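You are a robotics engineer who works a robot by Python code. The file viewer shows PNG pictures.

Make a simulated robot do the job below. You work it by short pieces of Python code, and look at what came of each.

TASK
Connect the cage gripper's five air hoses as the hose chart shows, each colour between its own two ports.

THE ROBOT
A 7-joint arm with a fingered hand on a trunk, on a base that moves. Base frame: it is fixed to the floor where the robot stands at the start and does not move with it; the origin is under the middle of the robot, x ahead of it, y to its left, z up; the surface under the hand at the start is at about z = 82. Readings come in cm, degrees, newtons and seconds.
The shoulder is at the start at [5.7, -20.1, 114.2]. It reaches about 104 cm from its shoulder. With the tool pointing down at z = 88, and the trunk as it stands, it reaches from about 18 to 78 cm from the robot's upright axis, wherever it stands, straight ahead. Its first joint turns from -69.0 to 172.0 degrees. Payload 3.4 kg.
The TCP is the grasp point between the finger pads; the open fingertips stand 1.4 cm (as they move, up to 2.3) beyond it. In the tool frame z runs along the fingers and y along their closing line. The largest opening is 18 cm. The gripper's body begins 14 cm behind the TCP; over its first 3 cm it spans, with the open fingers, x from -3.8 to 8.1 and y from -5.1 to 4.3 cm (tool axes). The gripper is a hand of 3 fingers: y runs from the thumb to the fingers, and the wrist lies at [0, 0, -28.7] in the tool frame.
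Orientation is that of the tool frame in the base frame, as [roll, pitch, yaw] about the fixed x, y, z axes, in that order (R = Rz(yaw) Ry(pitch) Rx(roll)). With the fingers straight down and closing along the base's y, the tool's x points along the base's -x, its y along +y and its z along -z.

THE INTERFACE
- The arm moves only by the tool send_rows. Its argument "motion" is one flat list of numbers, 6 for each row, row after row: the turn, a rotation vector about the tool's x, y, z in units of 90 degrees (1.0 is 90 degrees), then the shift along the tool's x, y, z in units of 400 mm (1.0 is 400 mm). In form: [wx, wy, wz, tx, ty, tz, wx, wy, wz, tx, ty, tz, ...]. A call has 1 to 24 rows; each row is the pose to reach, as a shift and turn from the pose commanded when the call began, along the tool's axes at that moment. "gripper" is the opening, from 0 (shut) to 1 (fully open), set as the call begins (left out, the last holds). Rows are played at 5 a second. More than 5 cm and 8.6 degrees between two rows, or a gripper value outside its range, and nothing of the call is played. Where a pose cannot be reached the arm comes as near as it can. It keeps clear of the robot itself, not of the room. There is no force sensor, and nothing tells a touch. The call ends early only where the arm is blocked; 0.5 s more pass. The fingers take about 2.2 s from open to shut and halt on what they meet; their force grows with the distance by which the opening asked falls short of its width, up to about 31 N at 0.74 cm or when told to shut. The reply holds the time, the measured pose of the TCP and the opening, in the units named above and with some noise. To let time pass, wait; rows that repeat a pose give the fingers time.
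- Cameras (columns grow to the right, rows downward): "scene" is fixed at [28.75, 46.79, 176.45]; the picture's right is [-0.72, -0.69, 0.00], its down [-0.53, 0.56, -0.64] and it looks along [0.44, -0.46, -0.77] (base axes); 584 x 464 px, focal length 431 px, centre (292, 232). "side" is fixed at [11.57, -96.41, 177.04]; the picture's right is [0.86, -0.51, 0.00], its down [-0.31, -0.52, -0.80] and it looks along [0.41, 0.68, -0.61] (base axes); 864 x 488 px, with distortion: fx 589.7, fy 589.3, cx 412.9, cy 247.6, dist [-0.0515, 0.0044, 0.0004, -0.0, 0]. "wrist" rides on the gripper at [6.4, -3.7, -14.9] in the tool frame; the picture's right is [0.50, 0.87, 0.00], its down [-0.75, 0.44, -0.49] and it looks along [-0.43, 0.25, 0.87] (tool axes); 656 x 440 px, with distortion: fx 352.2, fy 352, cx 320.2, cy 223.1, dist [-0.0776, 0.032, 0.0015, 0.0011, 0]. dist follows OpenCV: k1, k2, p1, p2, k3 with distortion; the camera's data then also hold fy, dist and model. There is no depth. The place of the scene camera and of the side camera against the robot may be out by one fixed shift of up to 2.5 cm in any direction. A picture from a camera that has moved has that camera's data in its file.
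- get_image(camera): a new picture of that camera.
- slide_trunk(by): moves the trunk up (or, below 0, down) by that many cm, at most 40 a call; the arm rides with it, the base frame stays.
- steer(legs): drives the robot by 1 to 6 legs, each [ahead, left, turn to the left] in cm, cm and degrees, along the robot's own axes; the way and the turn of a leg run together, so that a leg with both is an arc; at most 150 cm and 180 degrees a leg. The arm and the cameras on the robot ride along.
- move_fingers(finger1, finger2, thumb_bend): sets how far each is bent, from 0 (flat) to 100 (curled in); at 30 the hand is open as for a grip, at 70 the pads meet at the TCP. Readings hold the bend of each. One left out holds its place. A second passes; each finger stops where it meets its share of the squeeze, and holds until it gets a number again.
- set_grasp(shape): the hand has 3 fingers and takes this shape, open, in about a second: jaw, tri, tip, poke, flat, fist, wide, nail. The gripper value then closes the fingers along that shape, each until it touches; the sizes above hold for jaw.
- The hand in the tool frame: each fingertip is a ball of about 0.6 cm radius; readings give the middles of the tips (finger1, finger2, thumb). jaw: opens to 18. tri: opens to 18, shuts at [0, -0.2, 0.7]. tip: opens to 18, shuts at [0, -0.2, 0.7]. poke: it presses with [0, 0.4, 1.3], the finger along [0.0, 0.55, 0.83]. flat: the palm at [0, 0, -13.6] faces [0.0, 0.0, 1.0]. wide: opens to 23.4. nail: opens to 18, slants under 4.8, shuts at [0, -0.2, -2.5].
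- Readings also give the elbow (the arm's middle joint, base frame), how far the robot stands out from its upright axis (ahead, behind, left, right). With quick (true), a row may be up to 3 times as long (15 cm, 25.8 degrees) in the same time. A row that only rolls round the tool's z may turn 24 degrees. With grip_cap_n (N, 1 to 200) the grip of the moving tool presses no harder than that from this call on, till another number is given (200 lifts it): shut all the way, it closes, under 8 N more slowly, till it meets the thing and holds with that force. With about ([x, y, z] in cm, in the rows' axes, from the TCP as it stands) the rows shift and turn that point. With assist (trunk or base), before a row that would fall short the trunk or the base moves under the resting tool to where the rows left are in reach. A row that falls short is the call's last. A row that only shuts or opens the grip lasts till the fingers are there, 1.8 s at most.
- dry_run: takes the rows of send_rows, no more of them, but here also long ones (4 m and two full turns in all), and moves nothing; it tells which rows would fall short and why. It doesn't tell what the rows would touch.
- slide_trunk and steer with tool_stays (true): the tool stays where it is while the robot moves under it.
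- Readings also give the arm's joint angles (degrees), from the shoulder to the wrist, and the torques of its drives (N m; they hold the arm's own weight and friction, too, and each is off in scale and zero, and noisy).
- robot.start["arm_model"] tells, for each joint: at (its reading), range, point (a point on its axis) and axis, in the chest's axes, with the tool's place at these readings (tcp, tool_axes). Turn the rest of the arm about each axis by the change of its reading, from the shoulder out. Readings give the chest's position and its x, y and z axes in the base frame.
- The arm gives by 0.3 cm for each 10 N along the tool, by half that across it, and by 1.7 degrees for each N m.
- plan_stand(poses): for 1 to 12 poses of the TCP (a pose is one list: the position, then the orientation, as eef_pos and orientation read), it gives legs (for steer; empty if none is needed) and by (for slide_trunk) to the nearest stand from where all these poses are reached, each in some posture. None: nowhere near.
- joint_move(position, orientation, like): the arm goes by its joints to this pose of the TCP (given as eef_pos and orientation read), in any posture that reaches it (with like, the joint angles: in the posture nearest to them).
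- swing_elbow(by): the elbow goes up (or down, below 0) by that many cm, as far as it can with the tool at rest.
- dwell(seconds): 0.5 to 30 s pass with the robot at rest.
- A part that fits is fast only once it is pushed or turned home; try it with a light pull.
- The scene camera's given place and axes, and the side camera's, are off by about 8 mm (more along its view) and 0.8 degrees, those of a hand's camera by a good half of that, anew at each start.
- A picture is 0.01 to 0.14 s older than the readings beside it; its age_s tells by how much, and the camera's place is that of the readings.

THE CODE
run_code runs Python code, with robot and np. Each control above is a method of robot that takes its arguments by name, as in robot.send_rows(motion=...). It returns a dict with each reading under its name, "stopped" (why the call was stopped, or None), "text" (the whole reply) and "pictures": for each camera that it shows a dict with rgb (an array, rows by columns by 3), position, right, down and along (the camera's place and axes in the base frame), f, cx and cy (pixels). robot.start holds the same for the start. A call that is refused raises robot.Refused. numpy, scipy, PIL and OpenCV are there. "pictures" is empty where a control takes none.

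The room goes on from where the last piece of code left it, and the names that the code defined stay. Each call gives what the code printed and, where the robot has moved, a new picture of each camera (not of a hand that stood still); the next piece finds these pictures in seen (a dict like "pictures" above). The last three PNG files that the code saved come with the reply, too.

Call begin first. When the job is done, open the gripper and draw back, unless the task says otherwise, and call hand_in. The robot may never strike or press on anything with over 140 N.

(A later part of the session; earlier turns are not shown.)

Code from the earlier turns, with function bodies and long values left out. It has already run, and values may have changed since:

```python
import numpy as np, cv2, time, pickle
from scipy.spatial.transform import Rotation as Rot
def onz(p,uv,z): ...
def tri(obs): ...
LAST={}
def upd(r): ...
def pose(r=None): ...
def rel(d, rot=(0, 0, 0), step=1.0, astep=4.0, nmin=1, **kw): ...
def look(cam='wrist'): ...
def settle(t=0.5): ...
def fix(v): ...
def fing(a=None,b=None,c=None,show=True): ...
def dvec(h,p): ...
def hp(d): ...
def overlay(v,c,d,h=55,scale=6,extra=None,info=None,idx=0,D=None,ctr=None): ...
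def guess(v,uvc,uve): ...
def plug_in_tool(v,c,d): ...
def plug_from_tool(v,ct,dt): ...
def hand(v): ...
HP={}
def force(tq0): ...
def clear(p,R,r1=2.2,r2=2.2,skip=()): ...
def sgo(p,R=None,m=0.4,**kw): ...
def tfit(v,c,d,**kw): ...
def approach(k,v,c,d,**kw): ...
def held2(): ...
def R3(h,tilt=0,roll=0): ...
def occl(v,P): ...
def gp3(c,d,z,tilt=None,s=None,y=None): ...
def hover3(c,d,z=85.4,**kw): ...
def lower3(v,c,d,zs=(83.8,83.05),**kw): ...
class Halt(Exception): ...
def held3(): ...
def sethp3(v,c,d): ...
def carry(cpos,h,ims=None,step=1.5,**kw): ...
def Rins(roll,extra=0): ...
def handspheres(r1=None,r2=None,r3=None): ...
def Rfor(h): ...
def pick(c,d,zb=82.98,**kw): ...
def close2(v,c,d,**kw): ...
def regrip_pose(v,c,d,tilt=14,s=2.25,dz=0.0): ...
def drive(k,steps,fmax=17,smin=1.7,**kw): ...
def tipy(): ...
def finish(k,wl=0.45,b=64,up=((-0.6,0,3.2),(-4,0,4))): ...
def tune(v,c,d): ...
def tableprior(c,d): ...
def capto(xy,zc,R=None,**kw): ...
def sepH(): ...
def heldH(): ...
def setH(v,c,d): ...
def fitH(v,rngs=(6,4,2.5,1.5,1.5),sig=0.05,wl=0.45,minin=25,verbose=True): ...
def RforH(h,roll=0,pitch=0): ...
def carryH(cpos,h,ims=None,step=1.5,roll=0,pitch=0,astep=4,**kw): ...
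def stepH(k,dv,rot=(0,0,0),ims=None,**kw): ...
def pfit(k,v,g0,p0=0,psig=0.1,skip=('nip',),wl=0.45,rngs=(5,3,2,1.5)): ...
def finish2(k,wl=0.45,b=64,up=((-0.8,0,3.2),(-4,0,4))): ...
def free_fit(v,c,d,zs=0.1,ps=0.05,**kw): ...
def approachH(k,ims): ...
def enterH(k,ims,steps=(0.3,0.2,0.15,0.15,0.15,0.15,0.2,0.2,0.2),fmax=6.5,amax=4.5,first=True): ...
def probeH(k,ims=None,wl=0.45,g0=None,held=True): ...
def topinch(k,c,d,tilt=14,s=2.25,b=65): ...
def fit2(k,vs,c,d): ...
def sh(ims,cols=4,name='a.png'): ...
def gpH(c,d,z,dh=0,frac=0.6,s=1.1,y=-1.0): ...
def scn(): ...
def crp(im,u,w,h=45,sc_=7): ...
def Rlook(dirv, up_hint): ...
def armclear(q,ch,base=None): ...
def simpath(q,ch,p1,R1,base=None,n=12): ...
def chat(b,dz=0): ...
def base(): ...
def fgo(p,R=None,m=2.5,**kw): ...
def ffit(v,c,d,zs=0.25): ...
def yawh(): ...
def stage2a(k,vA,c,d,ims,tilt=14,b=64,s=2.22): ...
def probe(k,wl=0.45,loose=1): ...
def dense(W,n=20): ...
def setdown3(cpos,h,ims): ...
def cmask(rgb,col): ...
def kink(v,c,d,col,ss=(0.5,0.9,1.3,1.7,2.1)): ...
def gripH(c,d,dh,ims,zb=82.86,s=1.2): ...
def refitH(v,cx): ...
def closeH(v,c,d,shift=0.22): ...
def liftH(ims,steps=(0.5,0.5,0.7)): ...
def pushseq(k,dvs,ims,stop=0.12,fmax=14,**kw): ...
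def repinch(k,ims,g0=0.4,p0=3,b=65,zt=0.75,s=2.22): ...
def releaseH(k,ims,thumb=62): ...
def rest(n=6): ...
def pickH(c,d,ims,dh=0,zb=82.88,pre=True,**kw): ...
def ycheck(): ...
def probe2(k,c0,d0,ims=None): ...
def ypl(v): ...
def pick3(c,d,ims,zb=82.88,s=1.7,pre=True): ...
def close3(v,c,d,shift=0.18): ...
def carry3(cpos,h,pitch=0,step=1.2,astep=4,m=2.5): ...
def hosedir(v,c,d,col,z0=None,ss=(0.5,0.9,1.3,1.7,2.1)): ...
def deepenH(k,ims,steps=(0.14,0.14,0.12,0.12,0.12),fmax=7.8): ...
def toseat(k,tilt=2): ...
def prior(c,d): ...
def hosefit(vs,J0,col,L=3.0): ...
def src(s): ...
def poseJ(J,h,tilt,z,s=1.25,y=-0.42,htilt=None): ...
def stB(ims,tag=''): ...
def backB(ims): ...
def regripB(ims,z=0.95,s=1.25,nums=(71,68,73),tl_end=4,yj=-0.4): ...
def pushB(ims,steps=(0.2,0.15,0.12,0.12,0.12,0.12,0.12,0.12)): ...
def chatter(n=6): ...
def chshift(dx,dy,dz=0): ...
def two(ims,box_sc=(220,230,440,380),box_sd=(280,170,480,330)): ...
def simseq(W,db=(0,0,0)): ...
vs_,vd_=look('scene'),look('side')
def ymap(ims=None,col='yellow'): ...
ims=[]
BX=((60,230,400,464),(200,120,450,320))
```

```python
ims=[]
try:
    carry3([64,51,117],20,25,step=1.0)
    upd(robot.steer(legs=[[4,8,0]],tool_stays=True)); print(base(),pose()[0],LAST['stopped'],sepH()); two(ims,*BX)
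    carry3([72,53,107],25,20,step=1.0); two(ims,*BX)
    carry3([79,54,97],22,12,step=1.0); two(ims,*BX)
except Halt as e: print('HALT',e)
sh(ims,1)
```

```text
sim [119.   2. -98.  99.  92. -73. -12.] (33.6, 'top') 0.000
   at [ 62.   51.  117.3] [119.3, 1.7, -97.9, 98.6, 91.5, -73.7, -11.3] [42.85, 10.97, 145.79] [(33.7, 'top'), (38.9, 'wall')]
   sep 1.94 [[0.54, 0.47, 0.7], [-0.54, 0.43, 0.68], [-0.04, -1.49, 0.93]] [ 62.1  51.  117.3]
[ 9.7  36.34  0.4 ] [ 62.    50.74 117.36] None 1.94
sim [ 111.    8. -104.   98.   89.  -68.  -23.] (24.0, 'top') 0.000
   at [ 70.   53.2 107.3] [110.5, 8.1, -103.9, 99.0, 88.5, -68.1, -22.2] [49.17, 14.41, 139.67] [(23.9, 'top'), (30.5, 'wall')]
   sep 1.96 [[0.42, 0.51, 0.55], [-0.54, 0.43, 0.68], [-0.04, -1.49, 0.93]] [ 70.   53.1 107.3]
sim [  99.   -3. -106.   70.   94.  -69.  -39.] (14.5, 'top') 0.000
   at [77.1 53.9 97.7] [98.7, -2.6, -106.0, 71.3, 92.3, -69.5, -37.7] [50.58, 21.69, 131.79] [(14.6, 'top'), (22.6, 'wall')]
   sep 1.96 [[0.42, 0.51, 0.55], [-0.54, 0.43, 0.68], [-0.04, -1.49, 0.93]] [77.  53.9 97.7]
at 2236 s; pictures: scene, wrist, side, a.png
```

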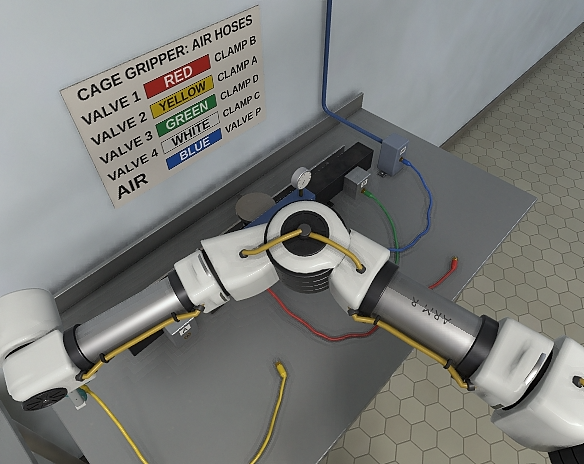

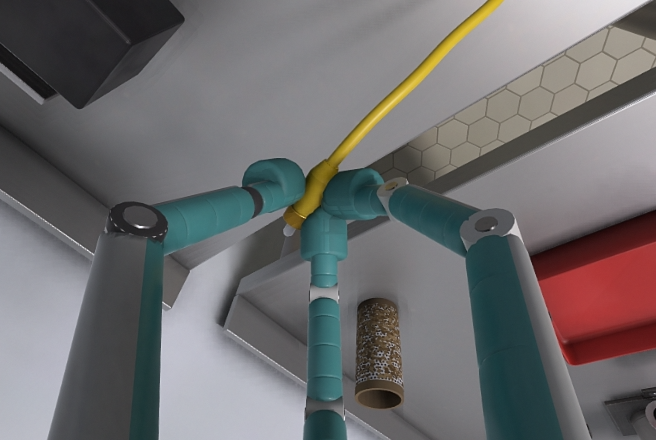

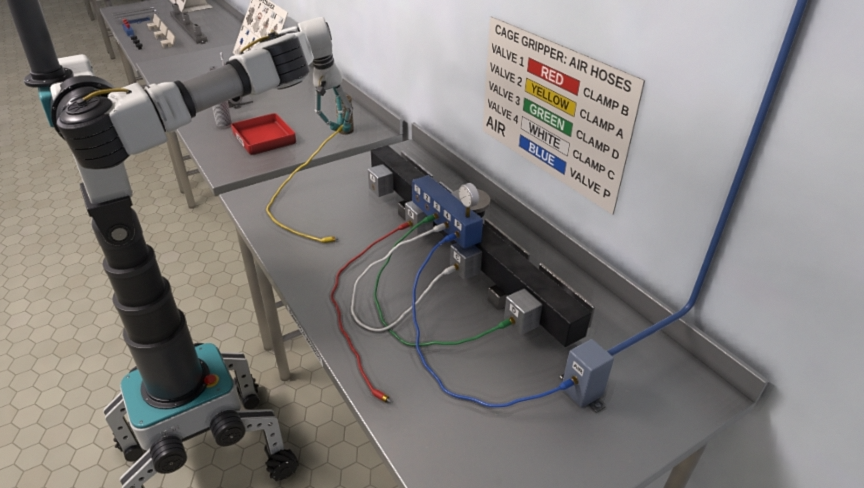

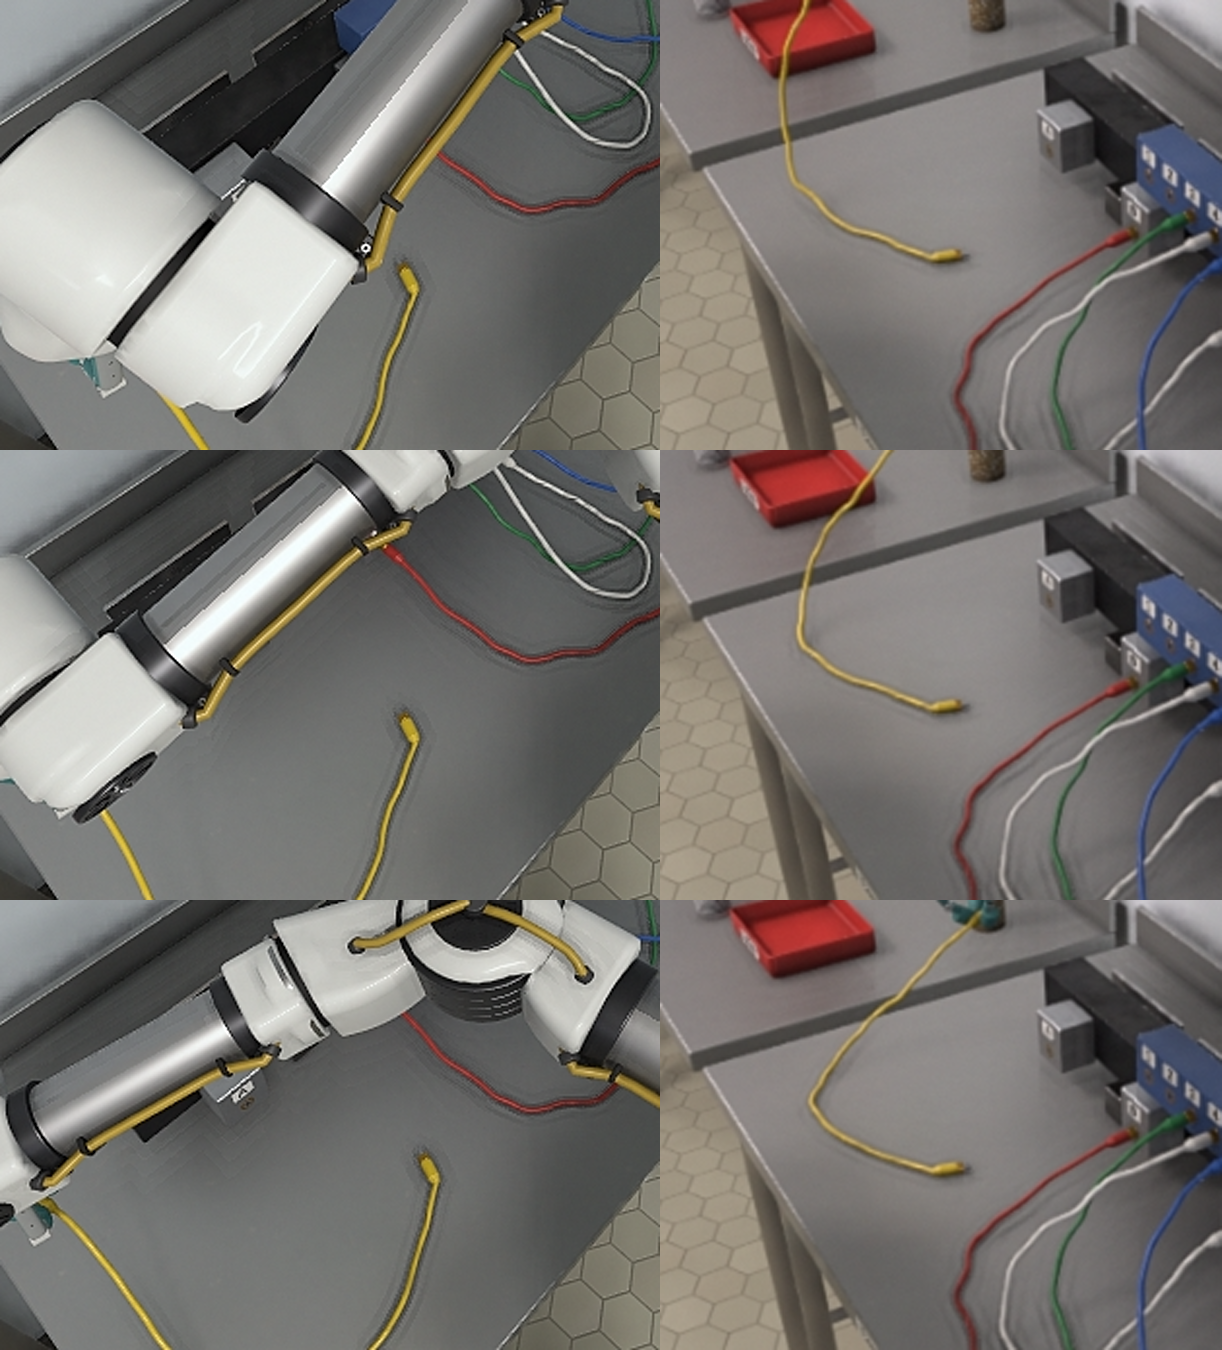

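```python
ims=[]
try:
    carry3([82,53.5,89],8,5,step=1.0,m=0.3)
    carry3([82.5,53.5,84.0],6,0,step=0.8,m=0.3)
    v=fix(look()); c,d=plug_from_tool(v,HP['c'],HP['d']); hosedir(v,c,d,'yellow'); ims.append(overlay(v,c,d,100,3)); print(clear(*pose()))
except Halt as e: print('HALT',e)
sh(ims,1)
```

```text
sim [  87.  -20. -105.   30.   97.  -76.  -48.] (6.8, 'top') 0.001
   at [80.5 54.  89.8] [87.0, -20.5, -106.6, 29.9, 97.4, -75.1, -46.9] [47.06, 33.29, 124.31] [(6.8, 'top'), (18.4, 'wall')]
   sep 1.96 [[0.42, 0.51, 0.55], [-0.54, 0.43, 0.68], [-0.04, -1.49, 0.93]] [80.5 54.  89.8]
sim [ 80. -23. -99.  21.  90. -76. -51.] (2.3, 'top') 2.284
NOT REACHED [80.827 54.108 85.   ] would fall short: row 1 (row 1: joint 2 at its end (1 is at the shoulder); short by 4.3 cm and 5.0 degrees; the last pose is in reach with the trunk moved by -15.0 cm; with assist the robot looks for a place from which the rows are in reach)
   at [80.5 54.  89.8] [87.0, -20.6, -106.6, 29.8, 97.4, -75.1, -47.0] [47.28, 33.02, 124.27] [(6.8, 'top'), (18.4, 'wall')]
HALT move
at 2239 s; pictures: scene, wrist, side
```

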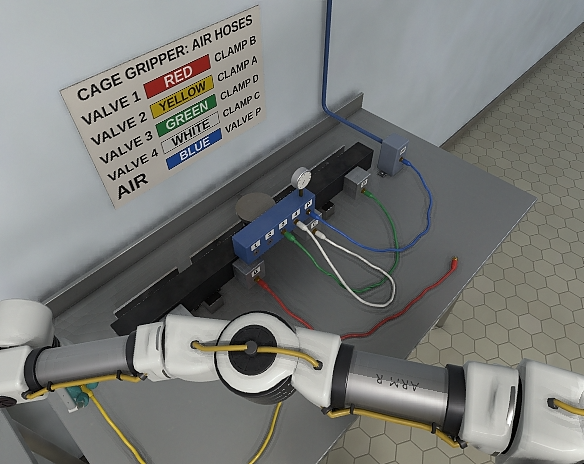

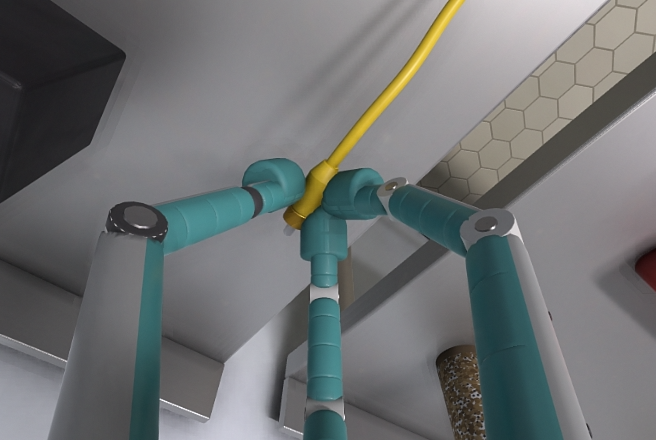

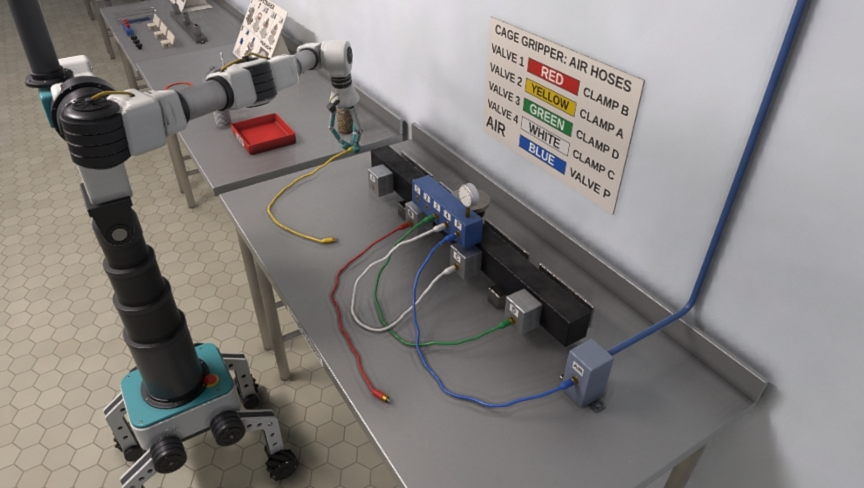

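```python
ims=[]
try:
    upd(robot.steer(legs=[[0,14,0]],tool_stays=True)); print(base(),pose()[0],LAST['stopped'],sepH())
    carry3([81.5,53.0,84.0],2,0,step=0.8,m=0.3)
    v=fix(look()); c,d=plug_from_tool(v,HP['c'],HP['d']); hosedir(v,c,d,'yellow'); ims.append(overlay(v,c,d,100,3)); print(clear(*pose()))
except Halt as e: print('HALT',e)
sh(ims,1)
```

```text
[10.18 51.06  0.2 ] [80.33 54.06 89.81] None 1.96
sim [  88.    1. -110.   54.   99.  -72.  -40.] (2.0, 'top') 0.000
   at [79.9 53.8 85. ] [87.6, 1.3, -109.0, 54.1, 98.4, -72.6, -39.5] [51.18, 32.57, 124.02] [(2.0, 'top'), (18.3, 'wall')]
   sep 1.96 [[0.42, 0.51, 0.55], [-0.54, 0.43, 0.68], [-0.04, -1.49, 0.93]] [79.9 53.8 85. ]
kink -8.5 [0.27 0.33 0.39 0.45 0.51]
[(3.46, 'beam', 42), (12.24, 'clampA', 42), (13.99, 'wall', 50)]
at 2246 s; pictures: scene, wrist, side, a.png
```

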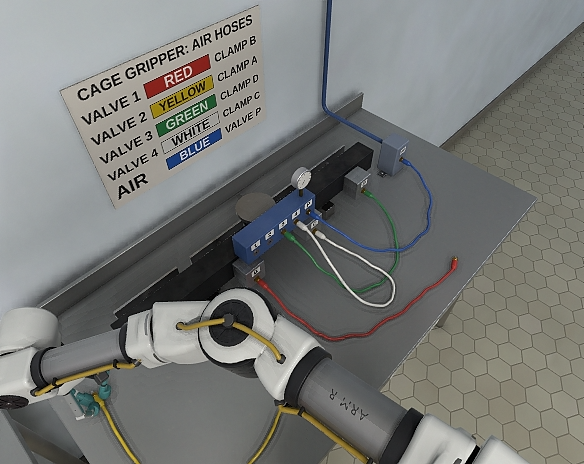

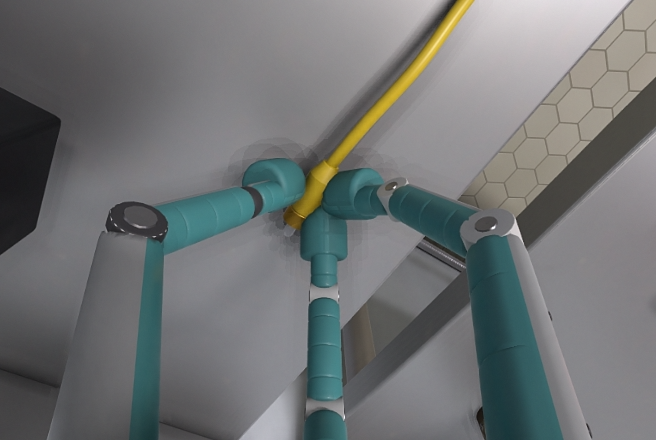

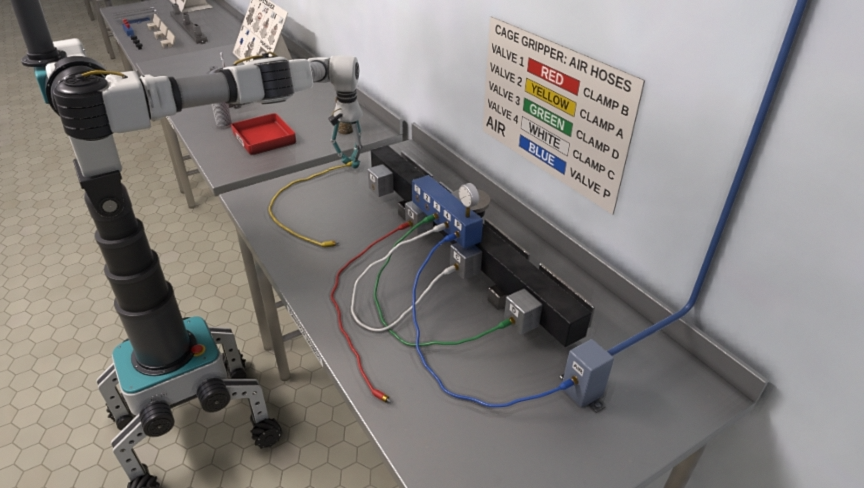

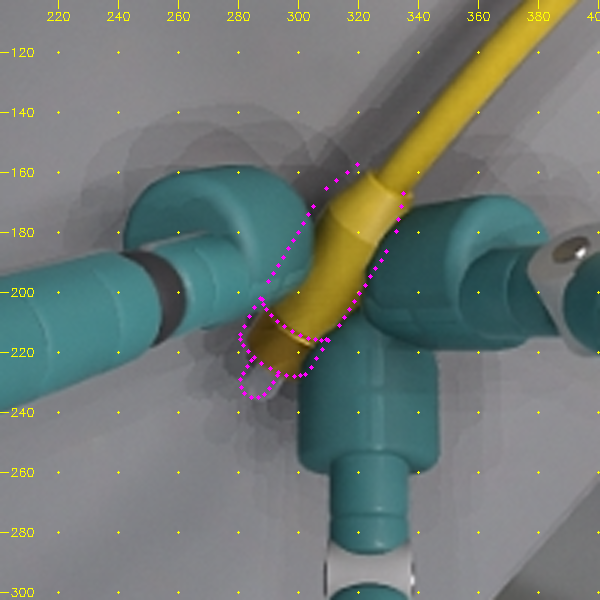

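```python
ims=[]
try:
    carry3([81.5,52.0,82.95],-3,0,step=0.5,m=0.3)
    fing(69,69,66,show=False); fing(69,69,60,show=False); robot.dwell(seconds=2)
    rel([0,0,2.5],step=0.8); settle(); v=fix(look()); c,d=tfit(v,np.array([81.5,52,82.68]),dvec(-3,0)); ims.append(overlay(v,c,d,90,3))
    robot.dwell(seconds=5); v=fix(look()); c,d=tfit(v,c,d); ims.append(overlay(v,c,d,90,3))
except Halt as e: print('HALT',e)
sh(ims,2)
```

```text
sim [  87.    3. -110.   54.   98.  -71.  -36.] (0.9, 'top') 0.000
   at [79.8 52.7 84. ] [87.1, 2.4, -109.4, 55.1, 97.7, -71.7, -34.8] [51.02, 32.11, 124.05] [(1.2, 'top'), (18.3, 'wall')]
   sep 1.96 [[0.42, 0.51, 0.55], [-0.54, 0.43, 0.68], [-0.04, -1.49, 0.93]] [79.8 52.7 83.9]
table plug [81.482 52.32  82.678] [1.955 0.02 ] inl 6 8
table plug [81.521 52.803 82.68 ] [17.617 -0.042] inl 12 15
at 2261 s; pictures: scene, wrist, side, a.png
```

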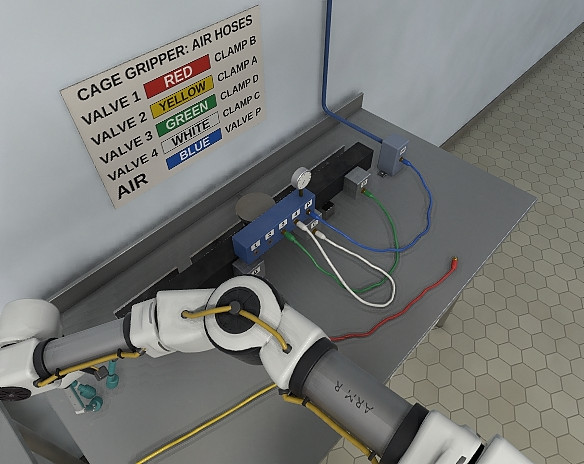

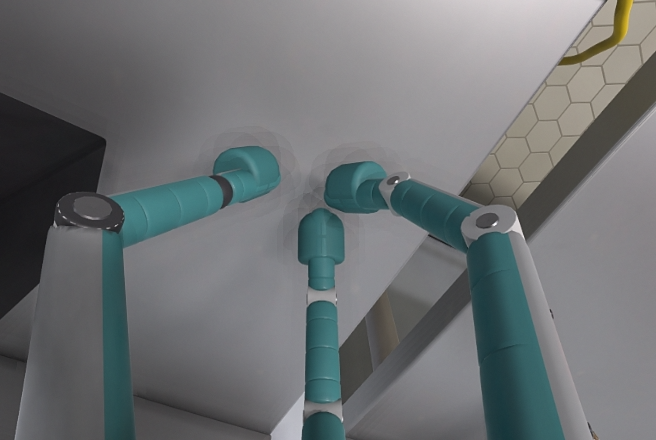

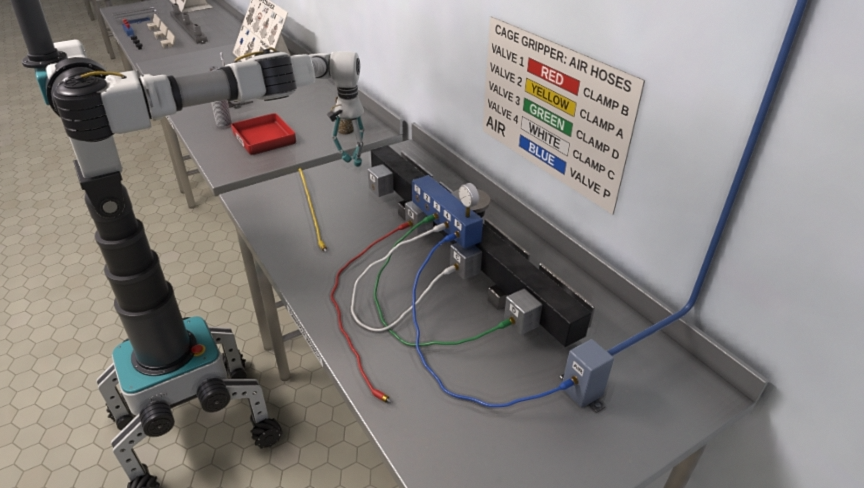

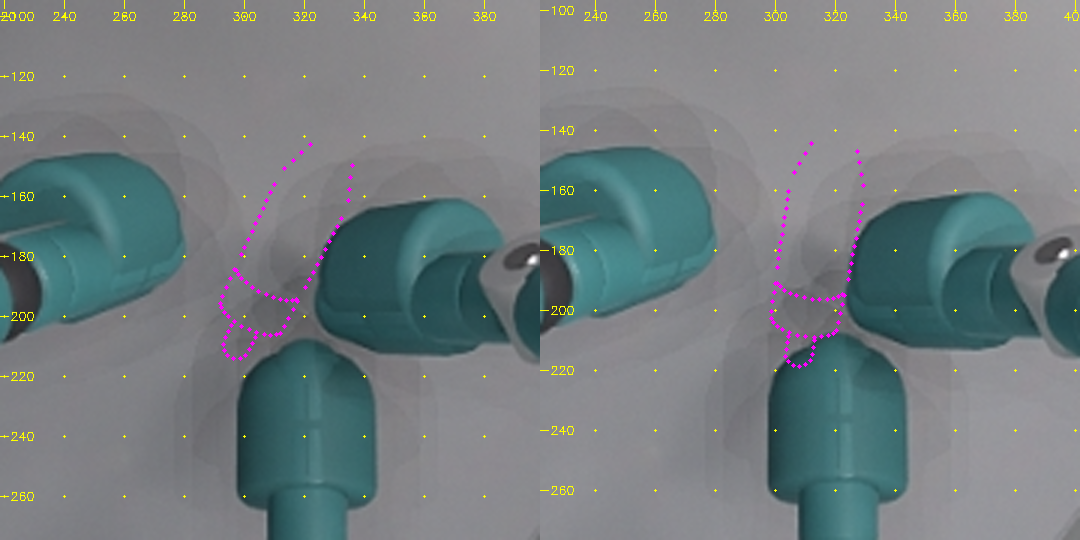

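```python
ims=[]
try:
    two(ims,*BX)
    if not sgo([72,50,97],R3(-10),step=4,astep=8): raise Halt('m')
    if not fgo([54,22,93],R3(-105),step=4,astep=8): raise Halt('m')
    two(ims,*BX); v=fix(look())
except Halt as e: print('HALT',e)
sh(ims,1)
```

```text
sim [ 109.   67. -124.  131.   84.  -72.   78.] (10.0, 'top') 0.000
   at [54. 22. 93.] [108.8, 66.4, -123.8, 131.5, 83.5, -72.6, 79.3] [29.77, -3.46, 133.13] [(10.2, 'top'), (44.3, 'wall')]
at 2265 s; pictures: scene, wrist, side, a.png
```

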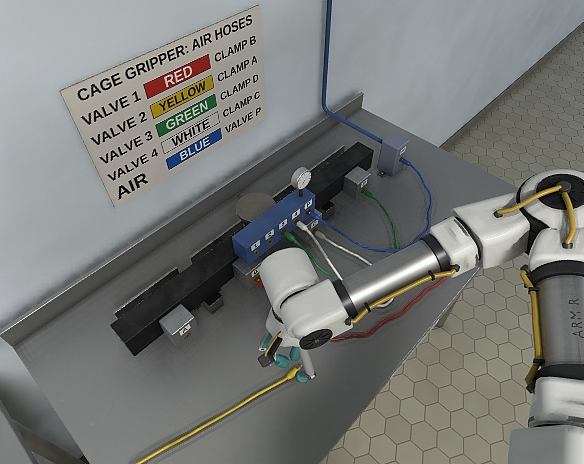

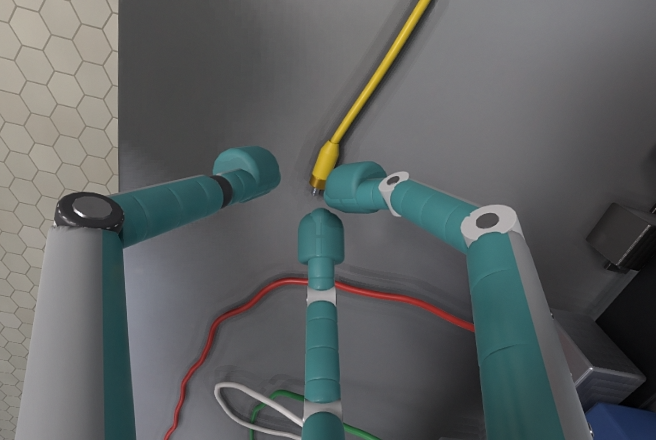

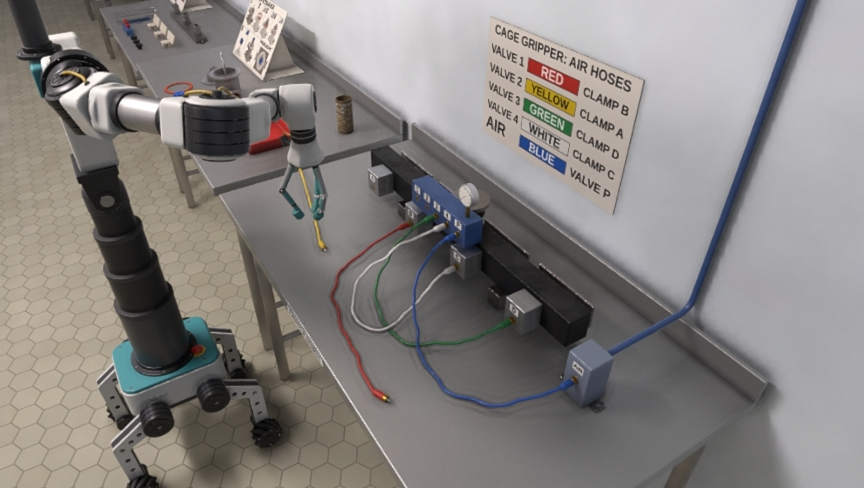

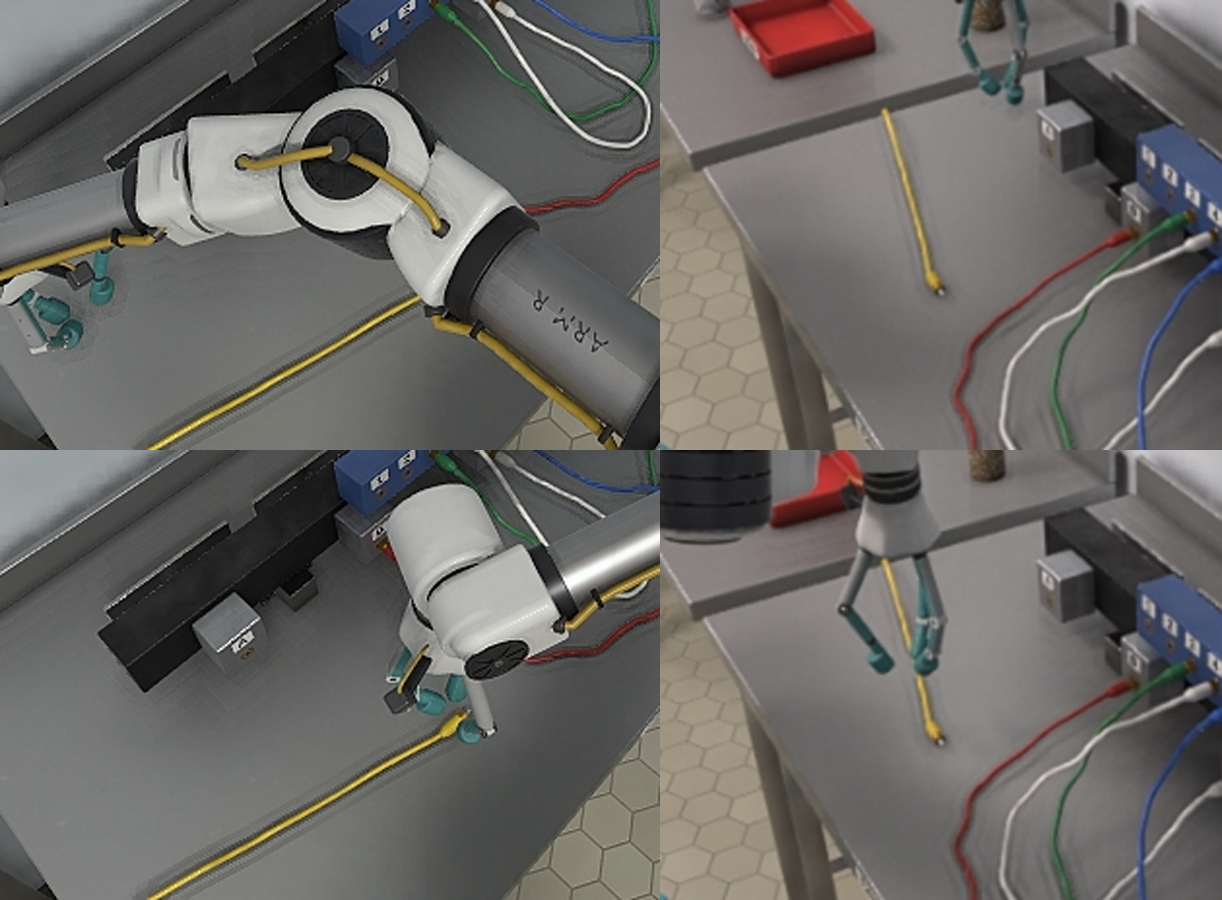

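```python
ims=[]
try:
    c,d=guess(v,(318,185),(334,142)); c,d=tfit(v,c,d,rngs=(4,2.5,1.5,1.5)); ims.append(overlay(v,c,d,70,4)); kink(v,c,d,'yellow')
    upd(robot.steer(legs=[[-0.3,-27,0]],tool_stays=True)); print(base(),pose()[0],LAST['stopped'],LAST['joint angles'])
    v,c,d=pick3(c,d,ims,zb=82.86,pre=True); kink(v,c,d,'yellow')
except Halt as e: print('HALT',e)
sh(ims,3)
```

```text
table plug [54.681 18.829 82.673] [-93.644  -0.327] inl 47 47
kink -13.5 off0 0.07 [0.2  0.27 0.38 0.48 0.57] w [0.66 0.66 0.66 0.66 0.69]
[ 9.89 24.03  0.4 ] [54.06 22.41 93.03] None [102.3, 27.8, -114.0, 125.3, 87.5, -69.3, 111.1]
clear [(13.83, 'plugB', 26), (16.64, 'clampA', 10), (16.77, 'clampB', 26)]
table plug [54.688 18.808 82.654] [-93.948  -0.148] inl 54 57
table plug [54.651 18.717 82.628] [-93.804   0.63 ] inl 55 60
  in tool (array([-1.781, -1.181,  2.075]), array([-1.   ,  0.002, -0.007])) tcp [55.951 20.422 84.696] [20.12, -0.04, 8.48, 0.93] [[0.81, 0.46, 0.65], [-0.82, 0.43, 0.76], [0.03, -2.95, 0.8]]
table plug [54.668 18.739 82.541] [-94.026   0.298] inl 57 60
  in tool (array([-1.616, -1.246,  0.954]), array([-1.   , -0.002,  0.   ])) tcp [56.021 20.272 83.487] [19.93, -0.15, 8.31, 1.18] [[0.81, 0.46, 0.65], [-0.82, 0.43, 0.76], [0.03, -2.95, 0.8]]
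kink -13.9 off0 -0.00 [0.14 0.21 0.32 0.42 0.53] w [0.6 0.6 0.6 0.6 0.6]
at 2279 s; pictures: scene, wrist, side, a.png
```

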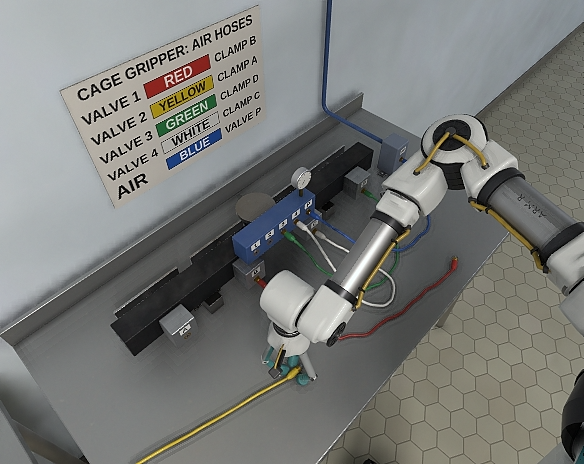

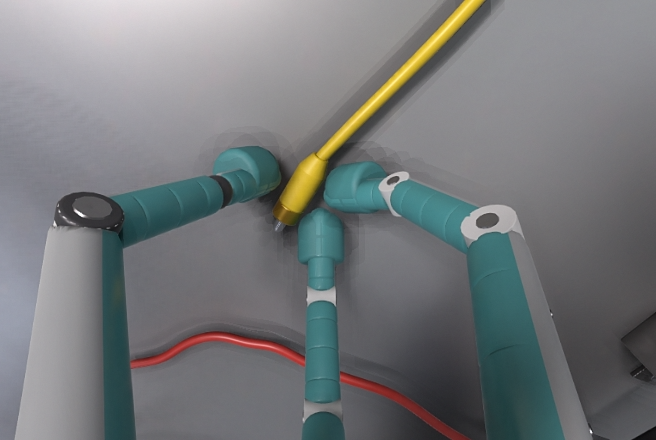

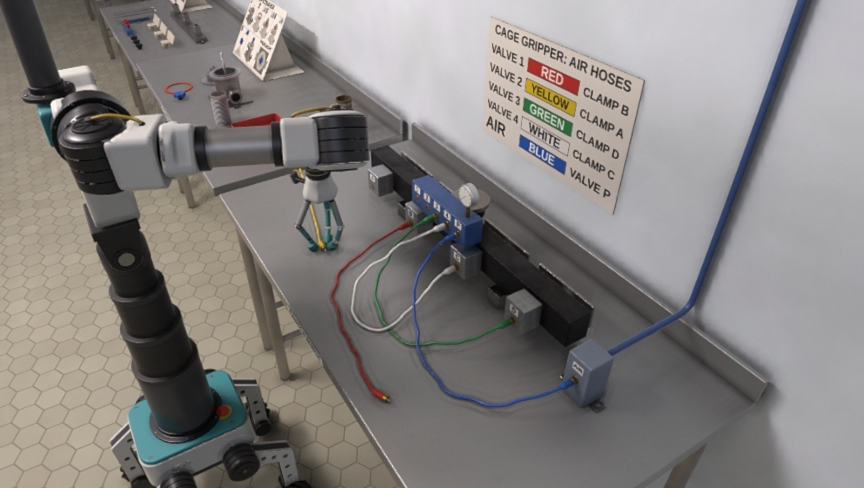

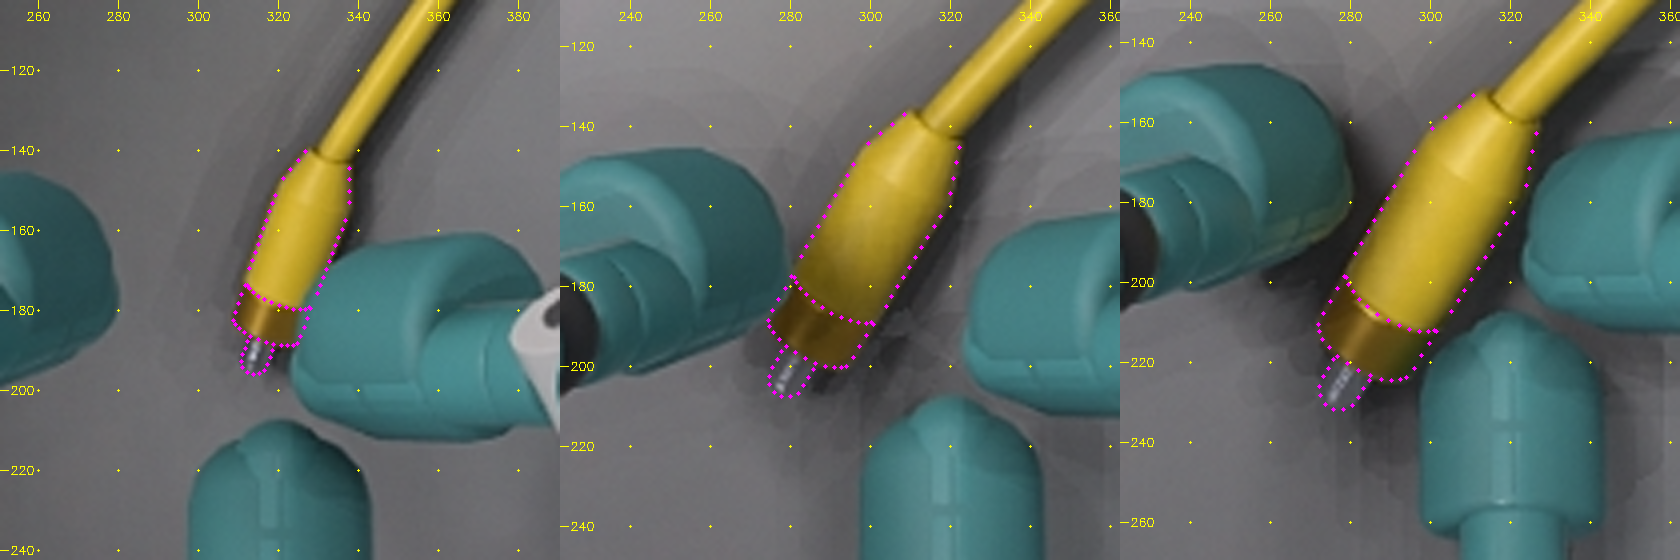

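```python
ims=[]
def kk(ims):
    v=fix(look()); c,d=plug_from_tool(v,HP['c'],HP['d']); k_=hosedir(v,c,d,'yellow'); ims.append(overlay(v,c,d,100,3)); return k_
try:
    v,c,d=close3(v,c,d); ims.append(overlay(v,c,d,100,3))
    HP.update(c=np.array([-1.6,-0.78,1.0]),d=np.array([-1.,0,0]))
    rel([0,0,0.6],step=0.4); settle(); kk(ims)
    carry3([63.5,16.5,83.3],-94,0,step=0.8,m=0.3); kk(ims)
except Halt as e: print('HALT',e)
sh(ims,3)
```

```text
(71, 71, 70) [[0.32, 0.43, 0.64], [-0.42, 0.42, 0.63], [0.03, -1.59, 0.98]] [70.0, 70.0, 69.0] None
sep 1.98
table plug [55.178 18.856 82.668] [-93.879  -0.023] inl 26 30
  grip in tool [-1.546 -0.589  1.049] [-1.    -0.001  0.006] joint [ 2.054 -0.586  1.028]
kink -4.7 [0.18 0.21 0.24 0.27 0.32]
sim [  92.   27. -118.  103.   85.  -64.   82.] (1.3, 'top') 0.000
   at [64.2 18.1 84.4] [92.8, 26.7, -118.0, 104.5, 84.1, -63.3, 83.1] [48.1, -10.97, 129.7] [(1.6, 'top'), (33.8, 'wall')]
   sep 1.99 [[0.48, 0.38, 0.57], [-0.42, 0.42, 0.63], [0.03, -1.59, 0.98]] [64.2 18.2 84.4]
kink -0.6 [0.15 0.15 0.15 0.17 0.17]
at 2289 s; pictures: scene, wrist, side, a.png
```

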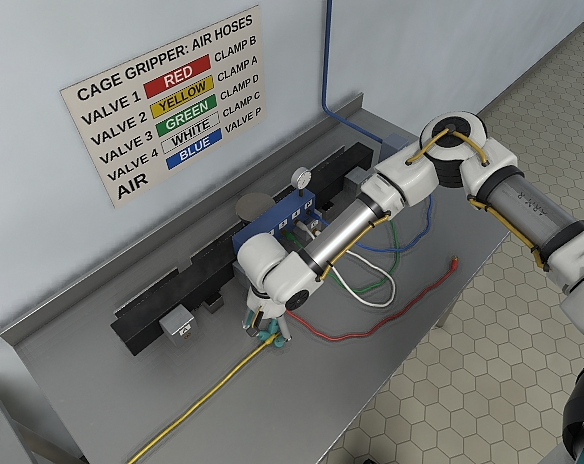

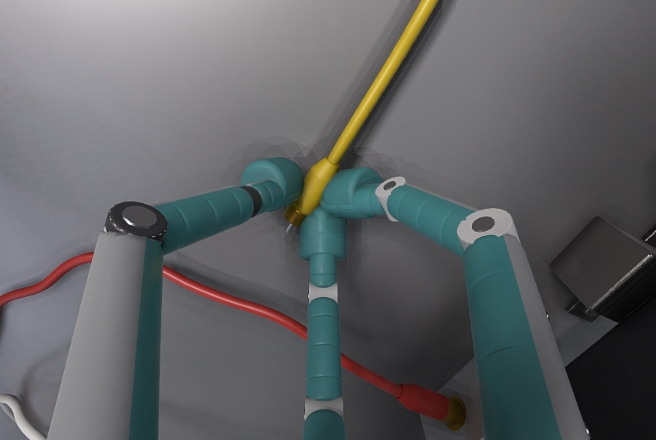

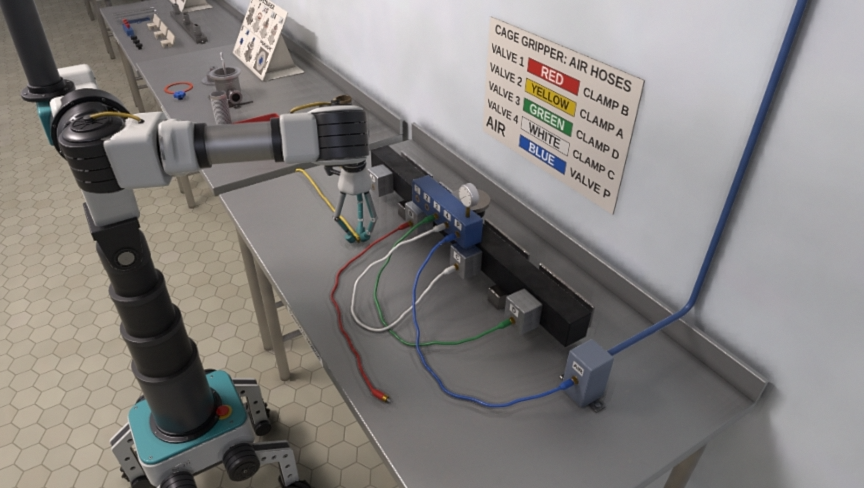

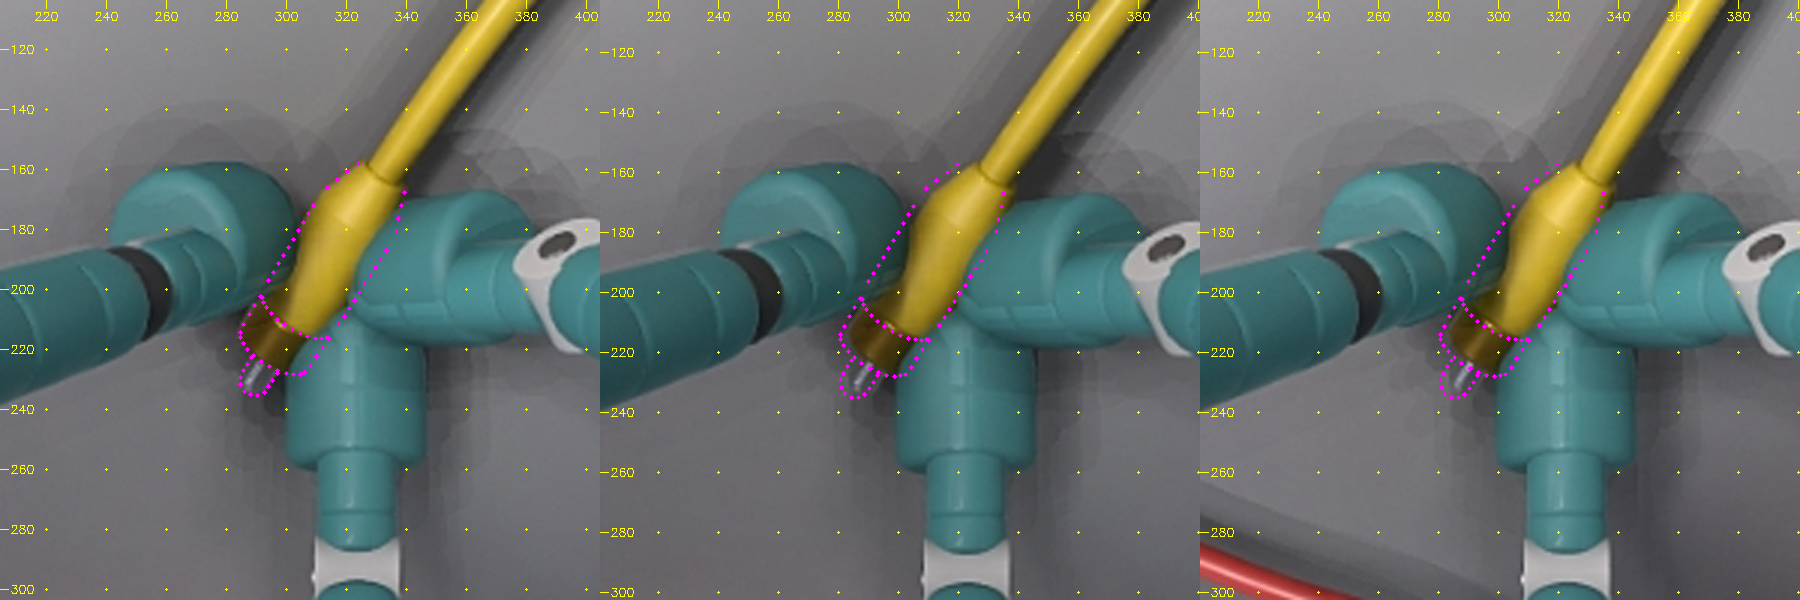

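```python
ims=[]
try:
    carry3([63.5,16.5,82.82],-94,0,step=0.4,m=0.3)
    fing(69,69,66,show=False); fing(69,69,61,show=False); settle()
    v=fix(look()); c,d=tfit(v,np.array([63.5,16.5,82.68]),dvec(-94,0)); ims.append(overlay(v,c,d,90,3))
    rel([-0.0,0,2.3],step=0.8); settle(); v=fix(look()); c,d=tfit(v,c,d); ims.append(overlay(v,c,d,90,3)); kink(v,c,d,'yellow')
except Halt as e: print('HALT',e)
sh(ims,3)
```

```text
sim [  92.   27. -118.  103.   84.  -63.   82.] (0.8, 'top') 0.000
   at [64.4 18.  83.8] [92.3, 26.2, -118.2, 103.3, 84.5, -63.2, 82.3] [48.03, -10.52, 129.34] [(1.0, 'top'), (33.6, 'wall')]
   sep 1.99 [[0.48, 0.38, 0.57], [-0.42, 0.42, 0.63], [0.03, -1.59, 0.98]] [64.4 18.  83.7]
table plug [63.556 16.172 82.673] [-92.24   0.09] inl 23 27
table plug [63.563 16.119 82.658] [-94.451  -0.132] inl 35 42
kink -0.0 off0 -0.02 [-0.01 -0.01 -0.01 -0.01 -0.01] w [0.96 0.57 0.57 0.57 0.57]
at 2295 s; pictures: scene, wrist, side, a.png
```

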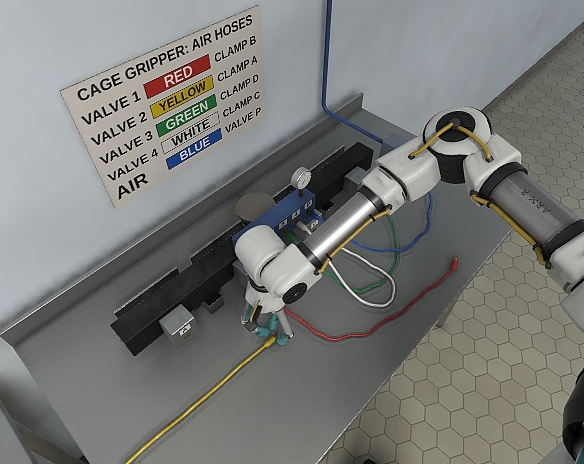

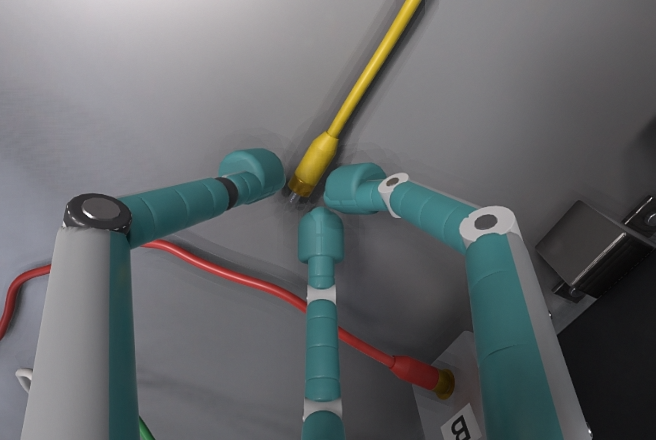

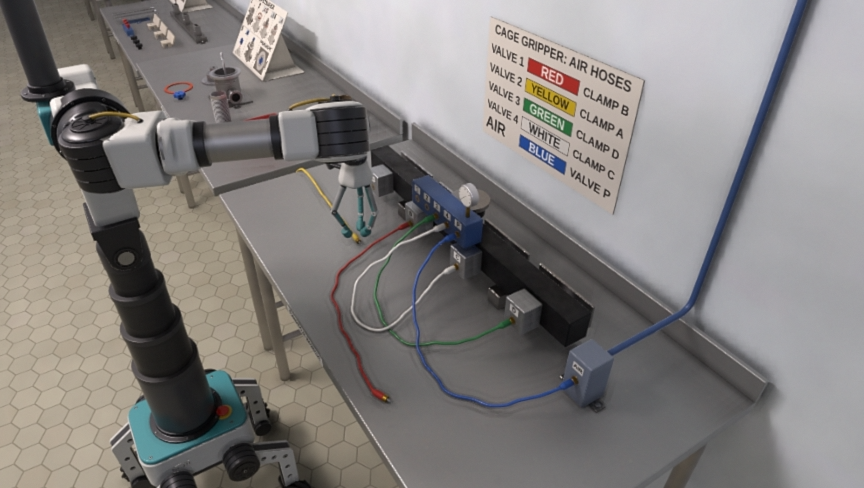

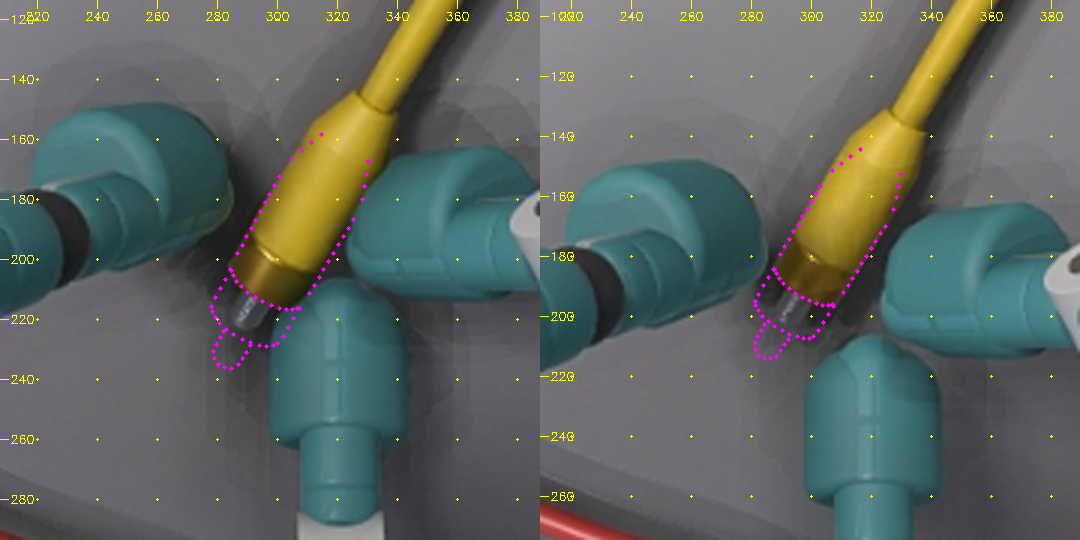

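```python
def gpH2(c,d,zt,tilt=3,s=1.25,y=-0.95,dh=0):
    J=c-3.6*d; R=R3(hp(d)[0]+dh,tilt); return J-R@np.array([-s,y,zt]),R
def pickH2(c,d,ims,zt=0.84,tilt=3,s=1.25,**kw):
    fing(69,69,62,show=False)
    p,R=gpH2(c,d,3.3,tilt,s,**kw); print('clear',clear(p-[0,0,2.4],R))
    if not sgo(p,R,step=1.0): raise Halt('move')
    rest(); v=fix(look()); c,d=tfit(v,c,d); ims.append(overlay(v,c,d,70,4))
    for z in (1.7,zt+0.12,zt):
        p,R=gpH2(c,d,z,tilt,s,**kw); t,Rh=hand(v); rv=Rot.from_matrix(R@Rh.T).as_rotvec(degrees=True)
        rel(p-t,rv if z>1.5 else (0,0,0),step=0.5); rest(); v=fix(look()); c,d=tfit(v,c,d,rngs=(4,2.5,1.5,1.5))
        if z>1.5: tq=np.array(LAST['joint torques'])
        a,b=plug_in_tool(v,c,d); print('  J in tool',np.round(a-3.6*b,2),np.round(b,3),'tcp',np.round(hand(v)[0],2),'F',np.round(force(tq)[:3],1),np.ravel(LAST['fingertips']))
    ims.append(overlay(v,c,d,70,4)); return v,c,d
ims=[]
try:
    c,d=tfit(v,c-0.8*d,d,rngs=(3,2,1.5,1.5)); ims.append(overlay(v,c,d,70,4)); kink(v,c,d,'yellow')
    v,c,d=pickH2(c,d,ims)
except Halt as e: print('HALT',e)
sh(ims,3)
```

```text
table plug [63.637 16.891 82.638] [-94.08    0.246] inl 59 60
kink -0.2 off0 -0.01 [ 0.   -0.01 -0.01  0.    0.  ] w [0.57 0.54 0.57 0.6  0.57]
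clear [(7.0, 'plugB', 26), (7.55, 'clampA', 10), (8.33, 'clampB', 26)]
table plug [63.519 16.891 82.657] [-94.402  -0.45 ] inl 57 60
table plug [63.559 16.913 82.637] [-93.856  -0.738] inl 58 60
  J in tool [-1.24 -0.92  1.69] [-0.998  0.013  0.067] tcp [64.83 21.76 84.3 ] F [0. 0. 0.] [ 0.69  0.32  0.84 -0.69  0.46  0.69 -0.01 -2.52  0.71]
table plug [63.626 16.941 82.648] [-94.147  -0.536] inl 55 60
  J in tool [-1.26 -0.97  0.97] [-0.998  0.008  0.063] tcp [64.96 21.76 83.58] F [-0.1  0.1 -0.6] [ 0.69  0.32  0.84 -0.69  0.46  0.69 -0.01 -2.52  0.71]
table plug [63.587 16.863 82.612] [-93.736  -0.749] inl 58 60
  J in tool [-1.29 -0.92  0.98] [-0.998  0.016  0.067] tcp [64.85 21.72 83.56] F [-0.2  0.4 -1.2] [ 0.77  0.4   0.71 -0.69  0.46  0.69 -0.01 -2.52  0.71]
at 2302 s; pictures: scene, wrist, side, a.png
```

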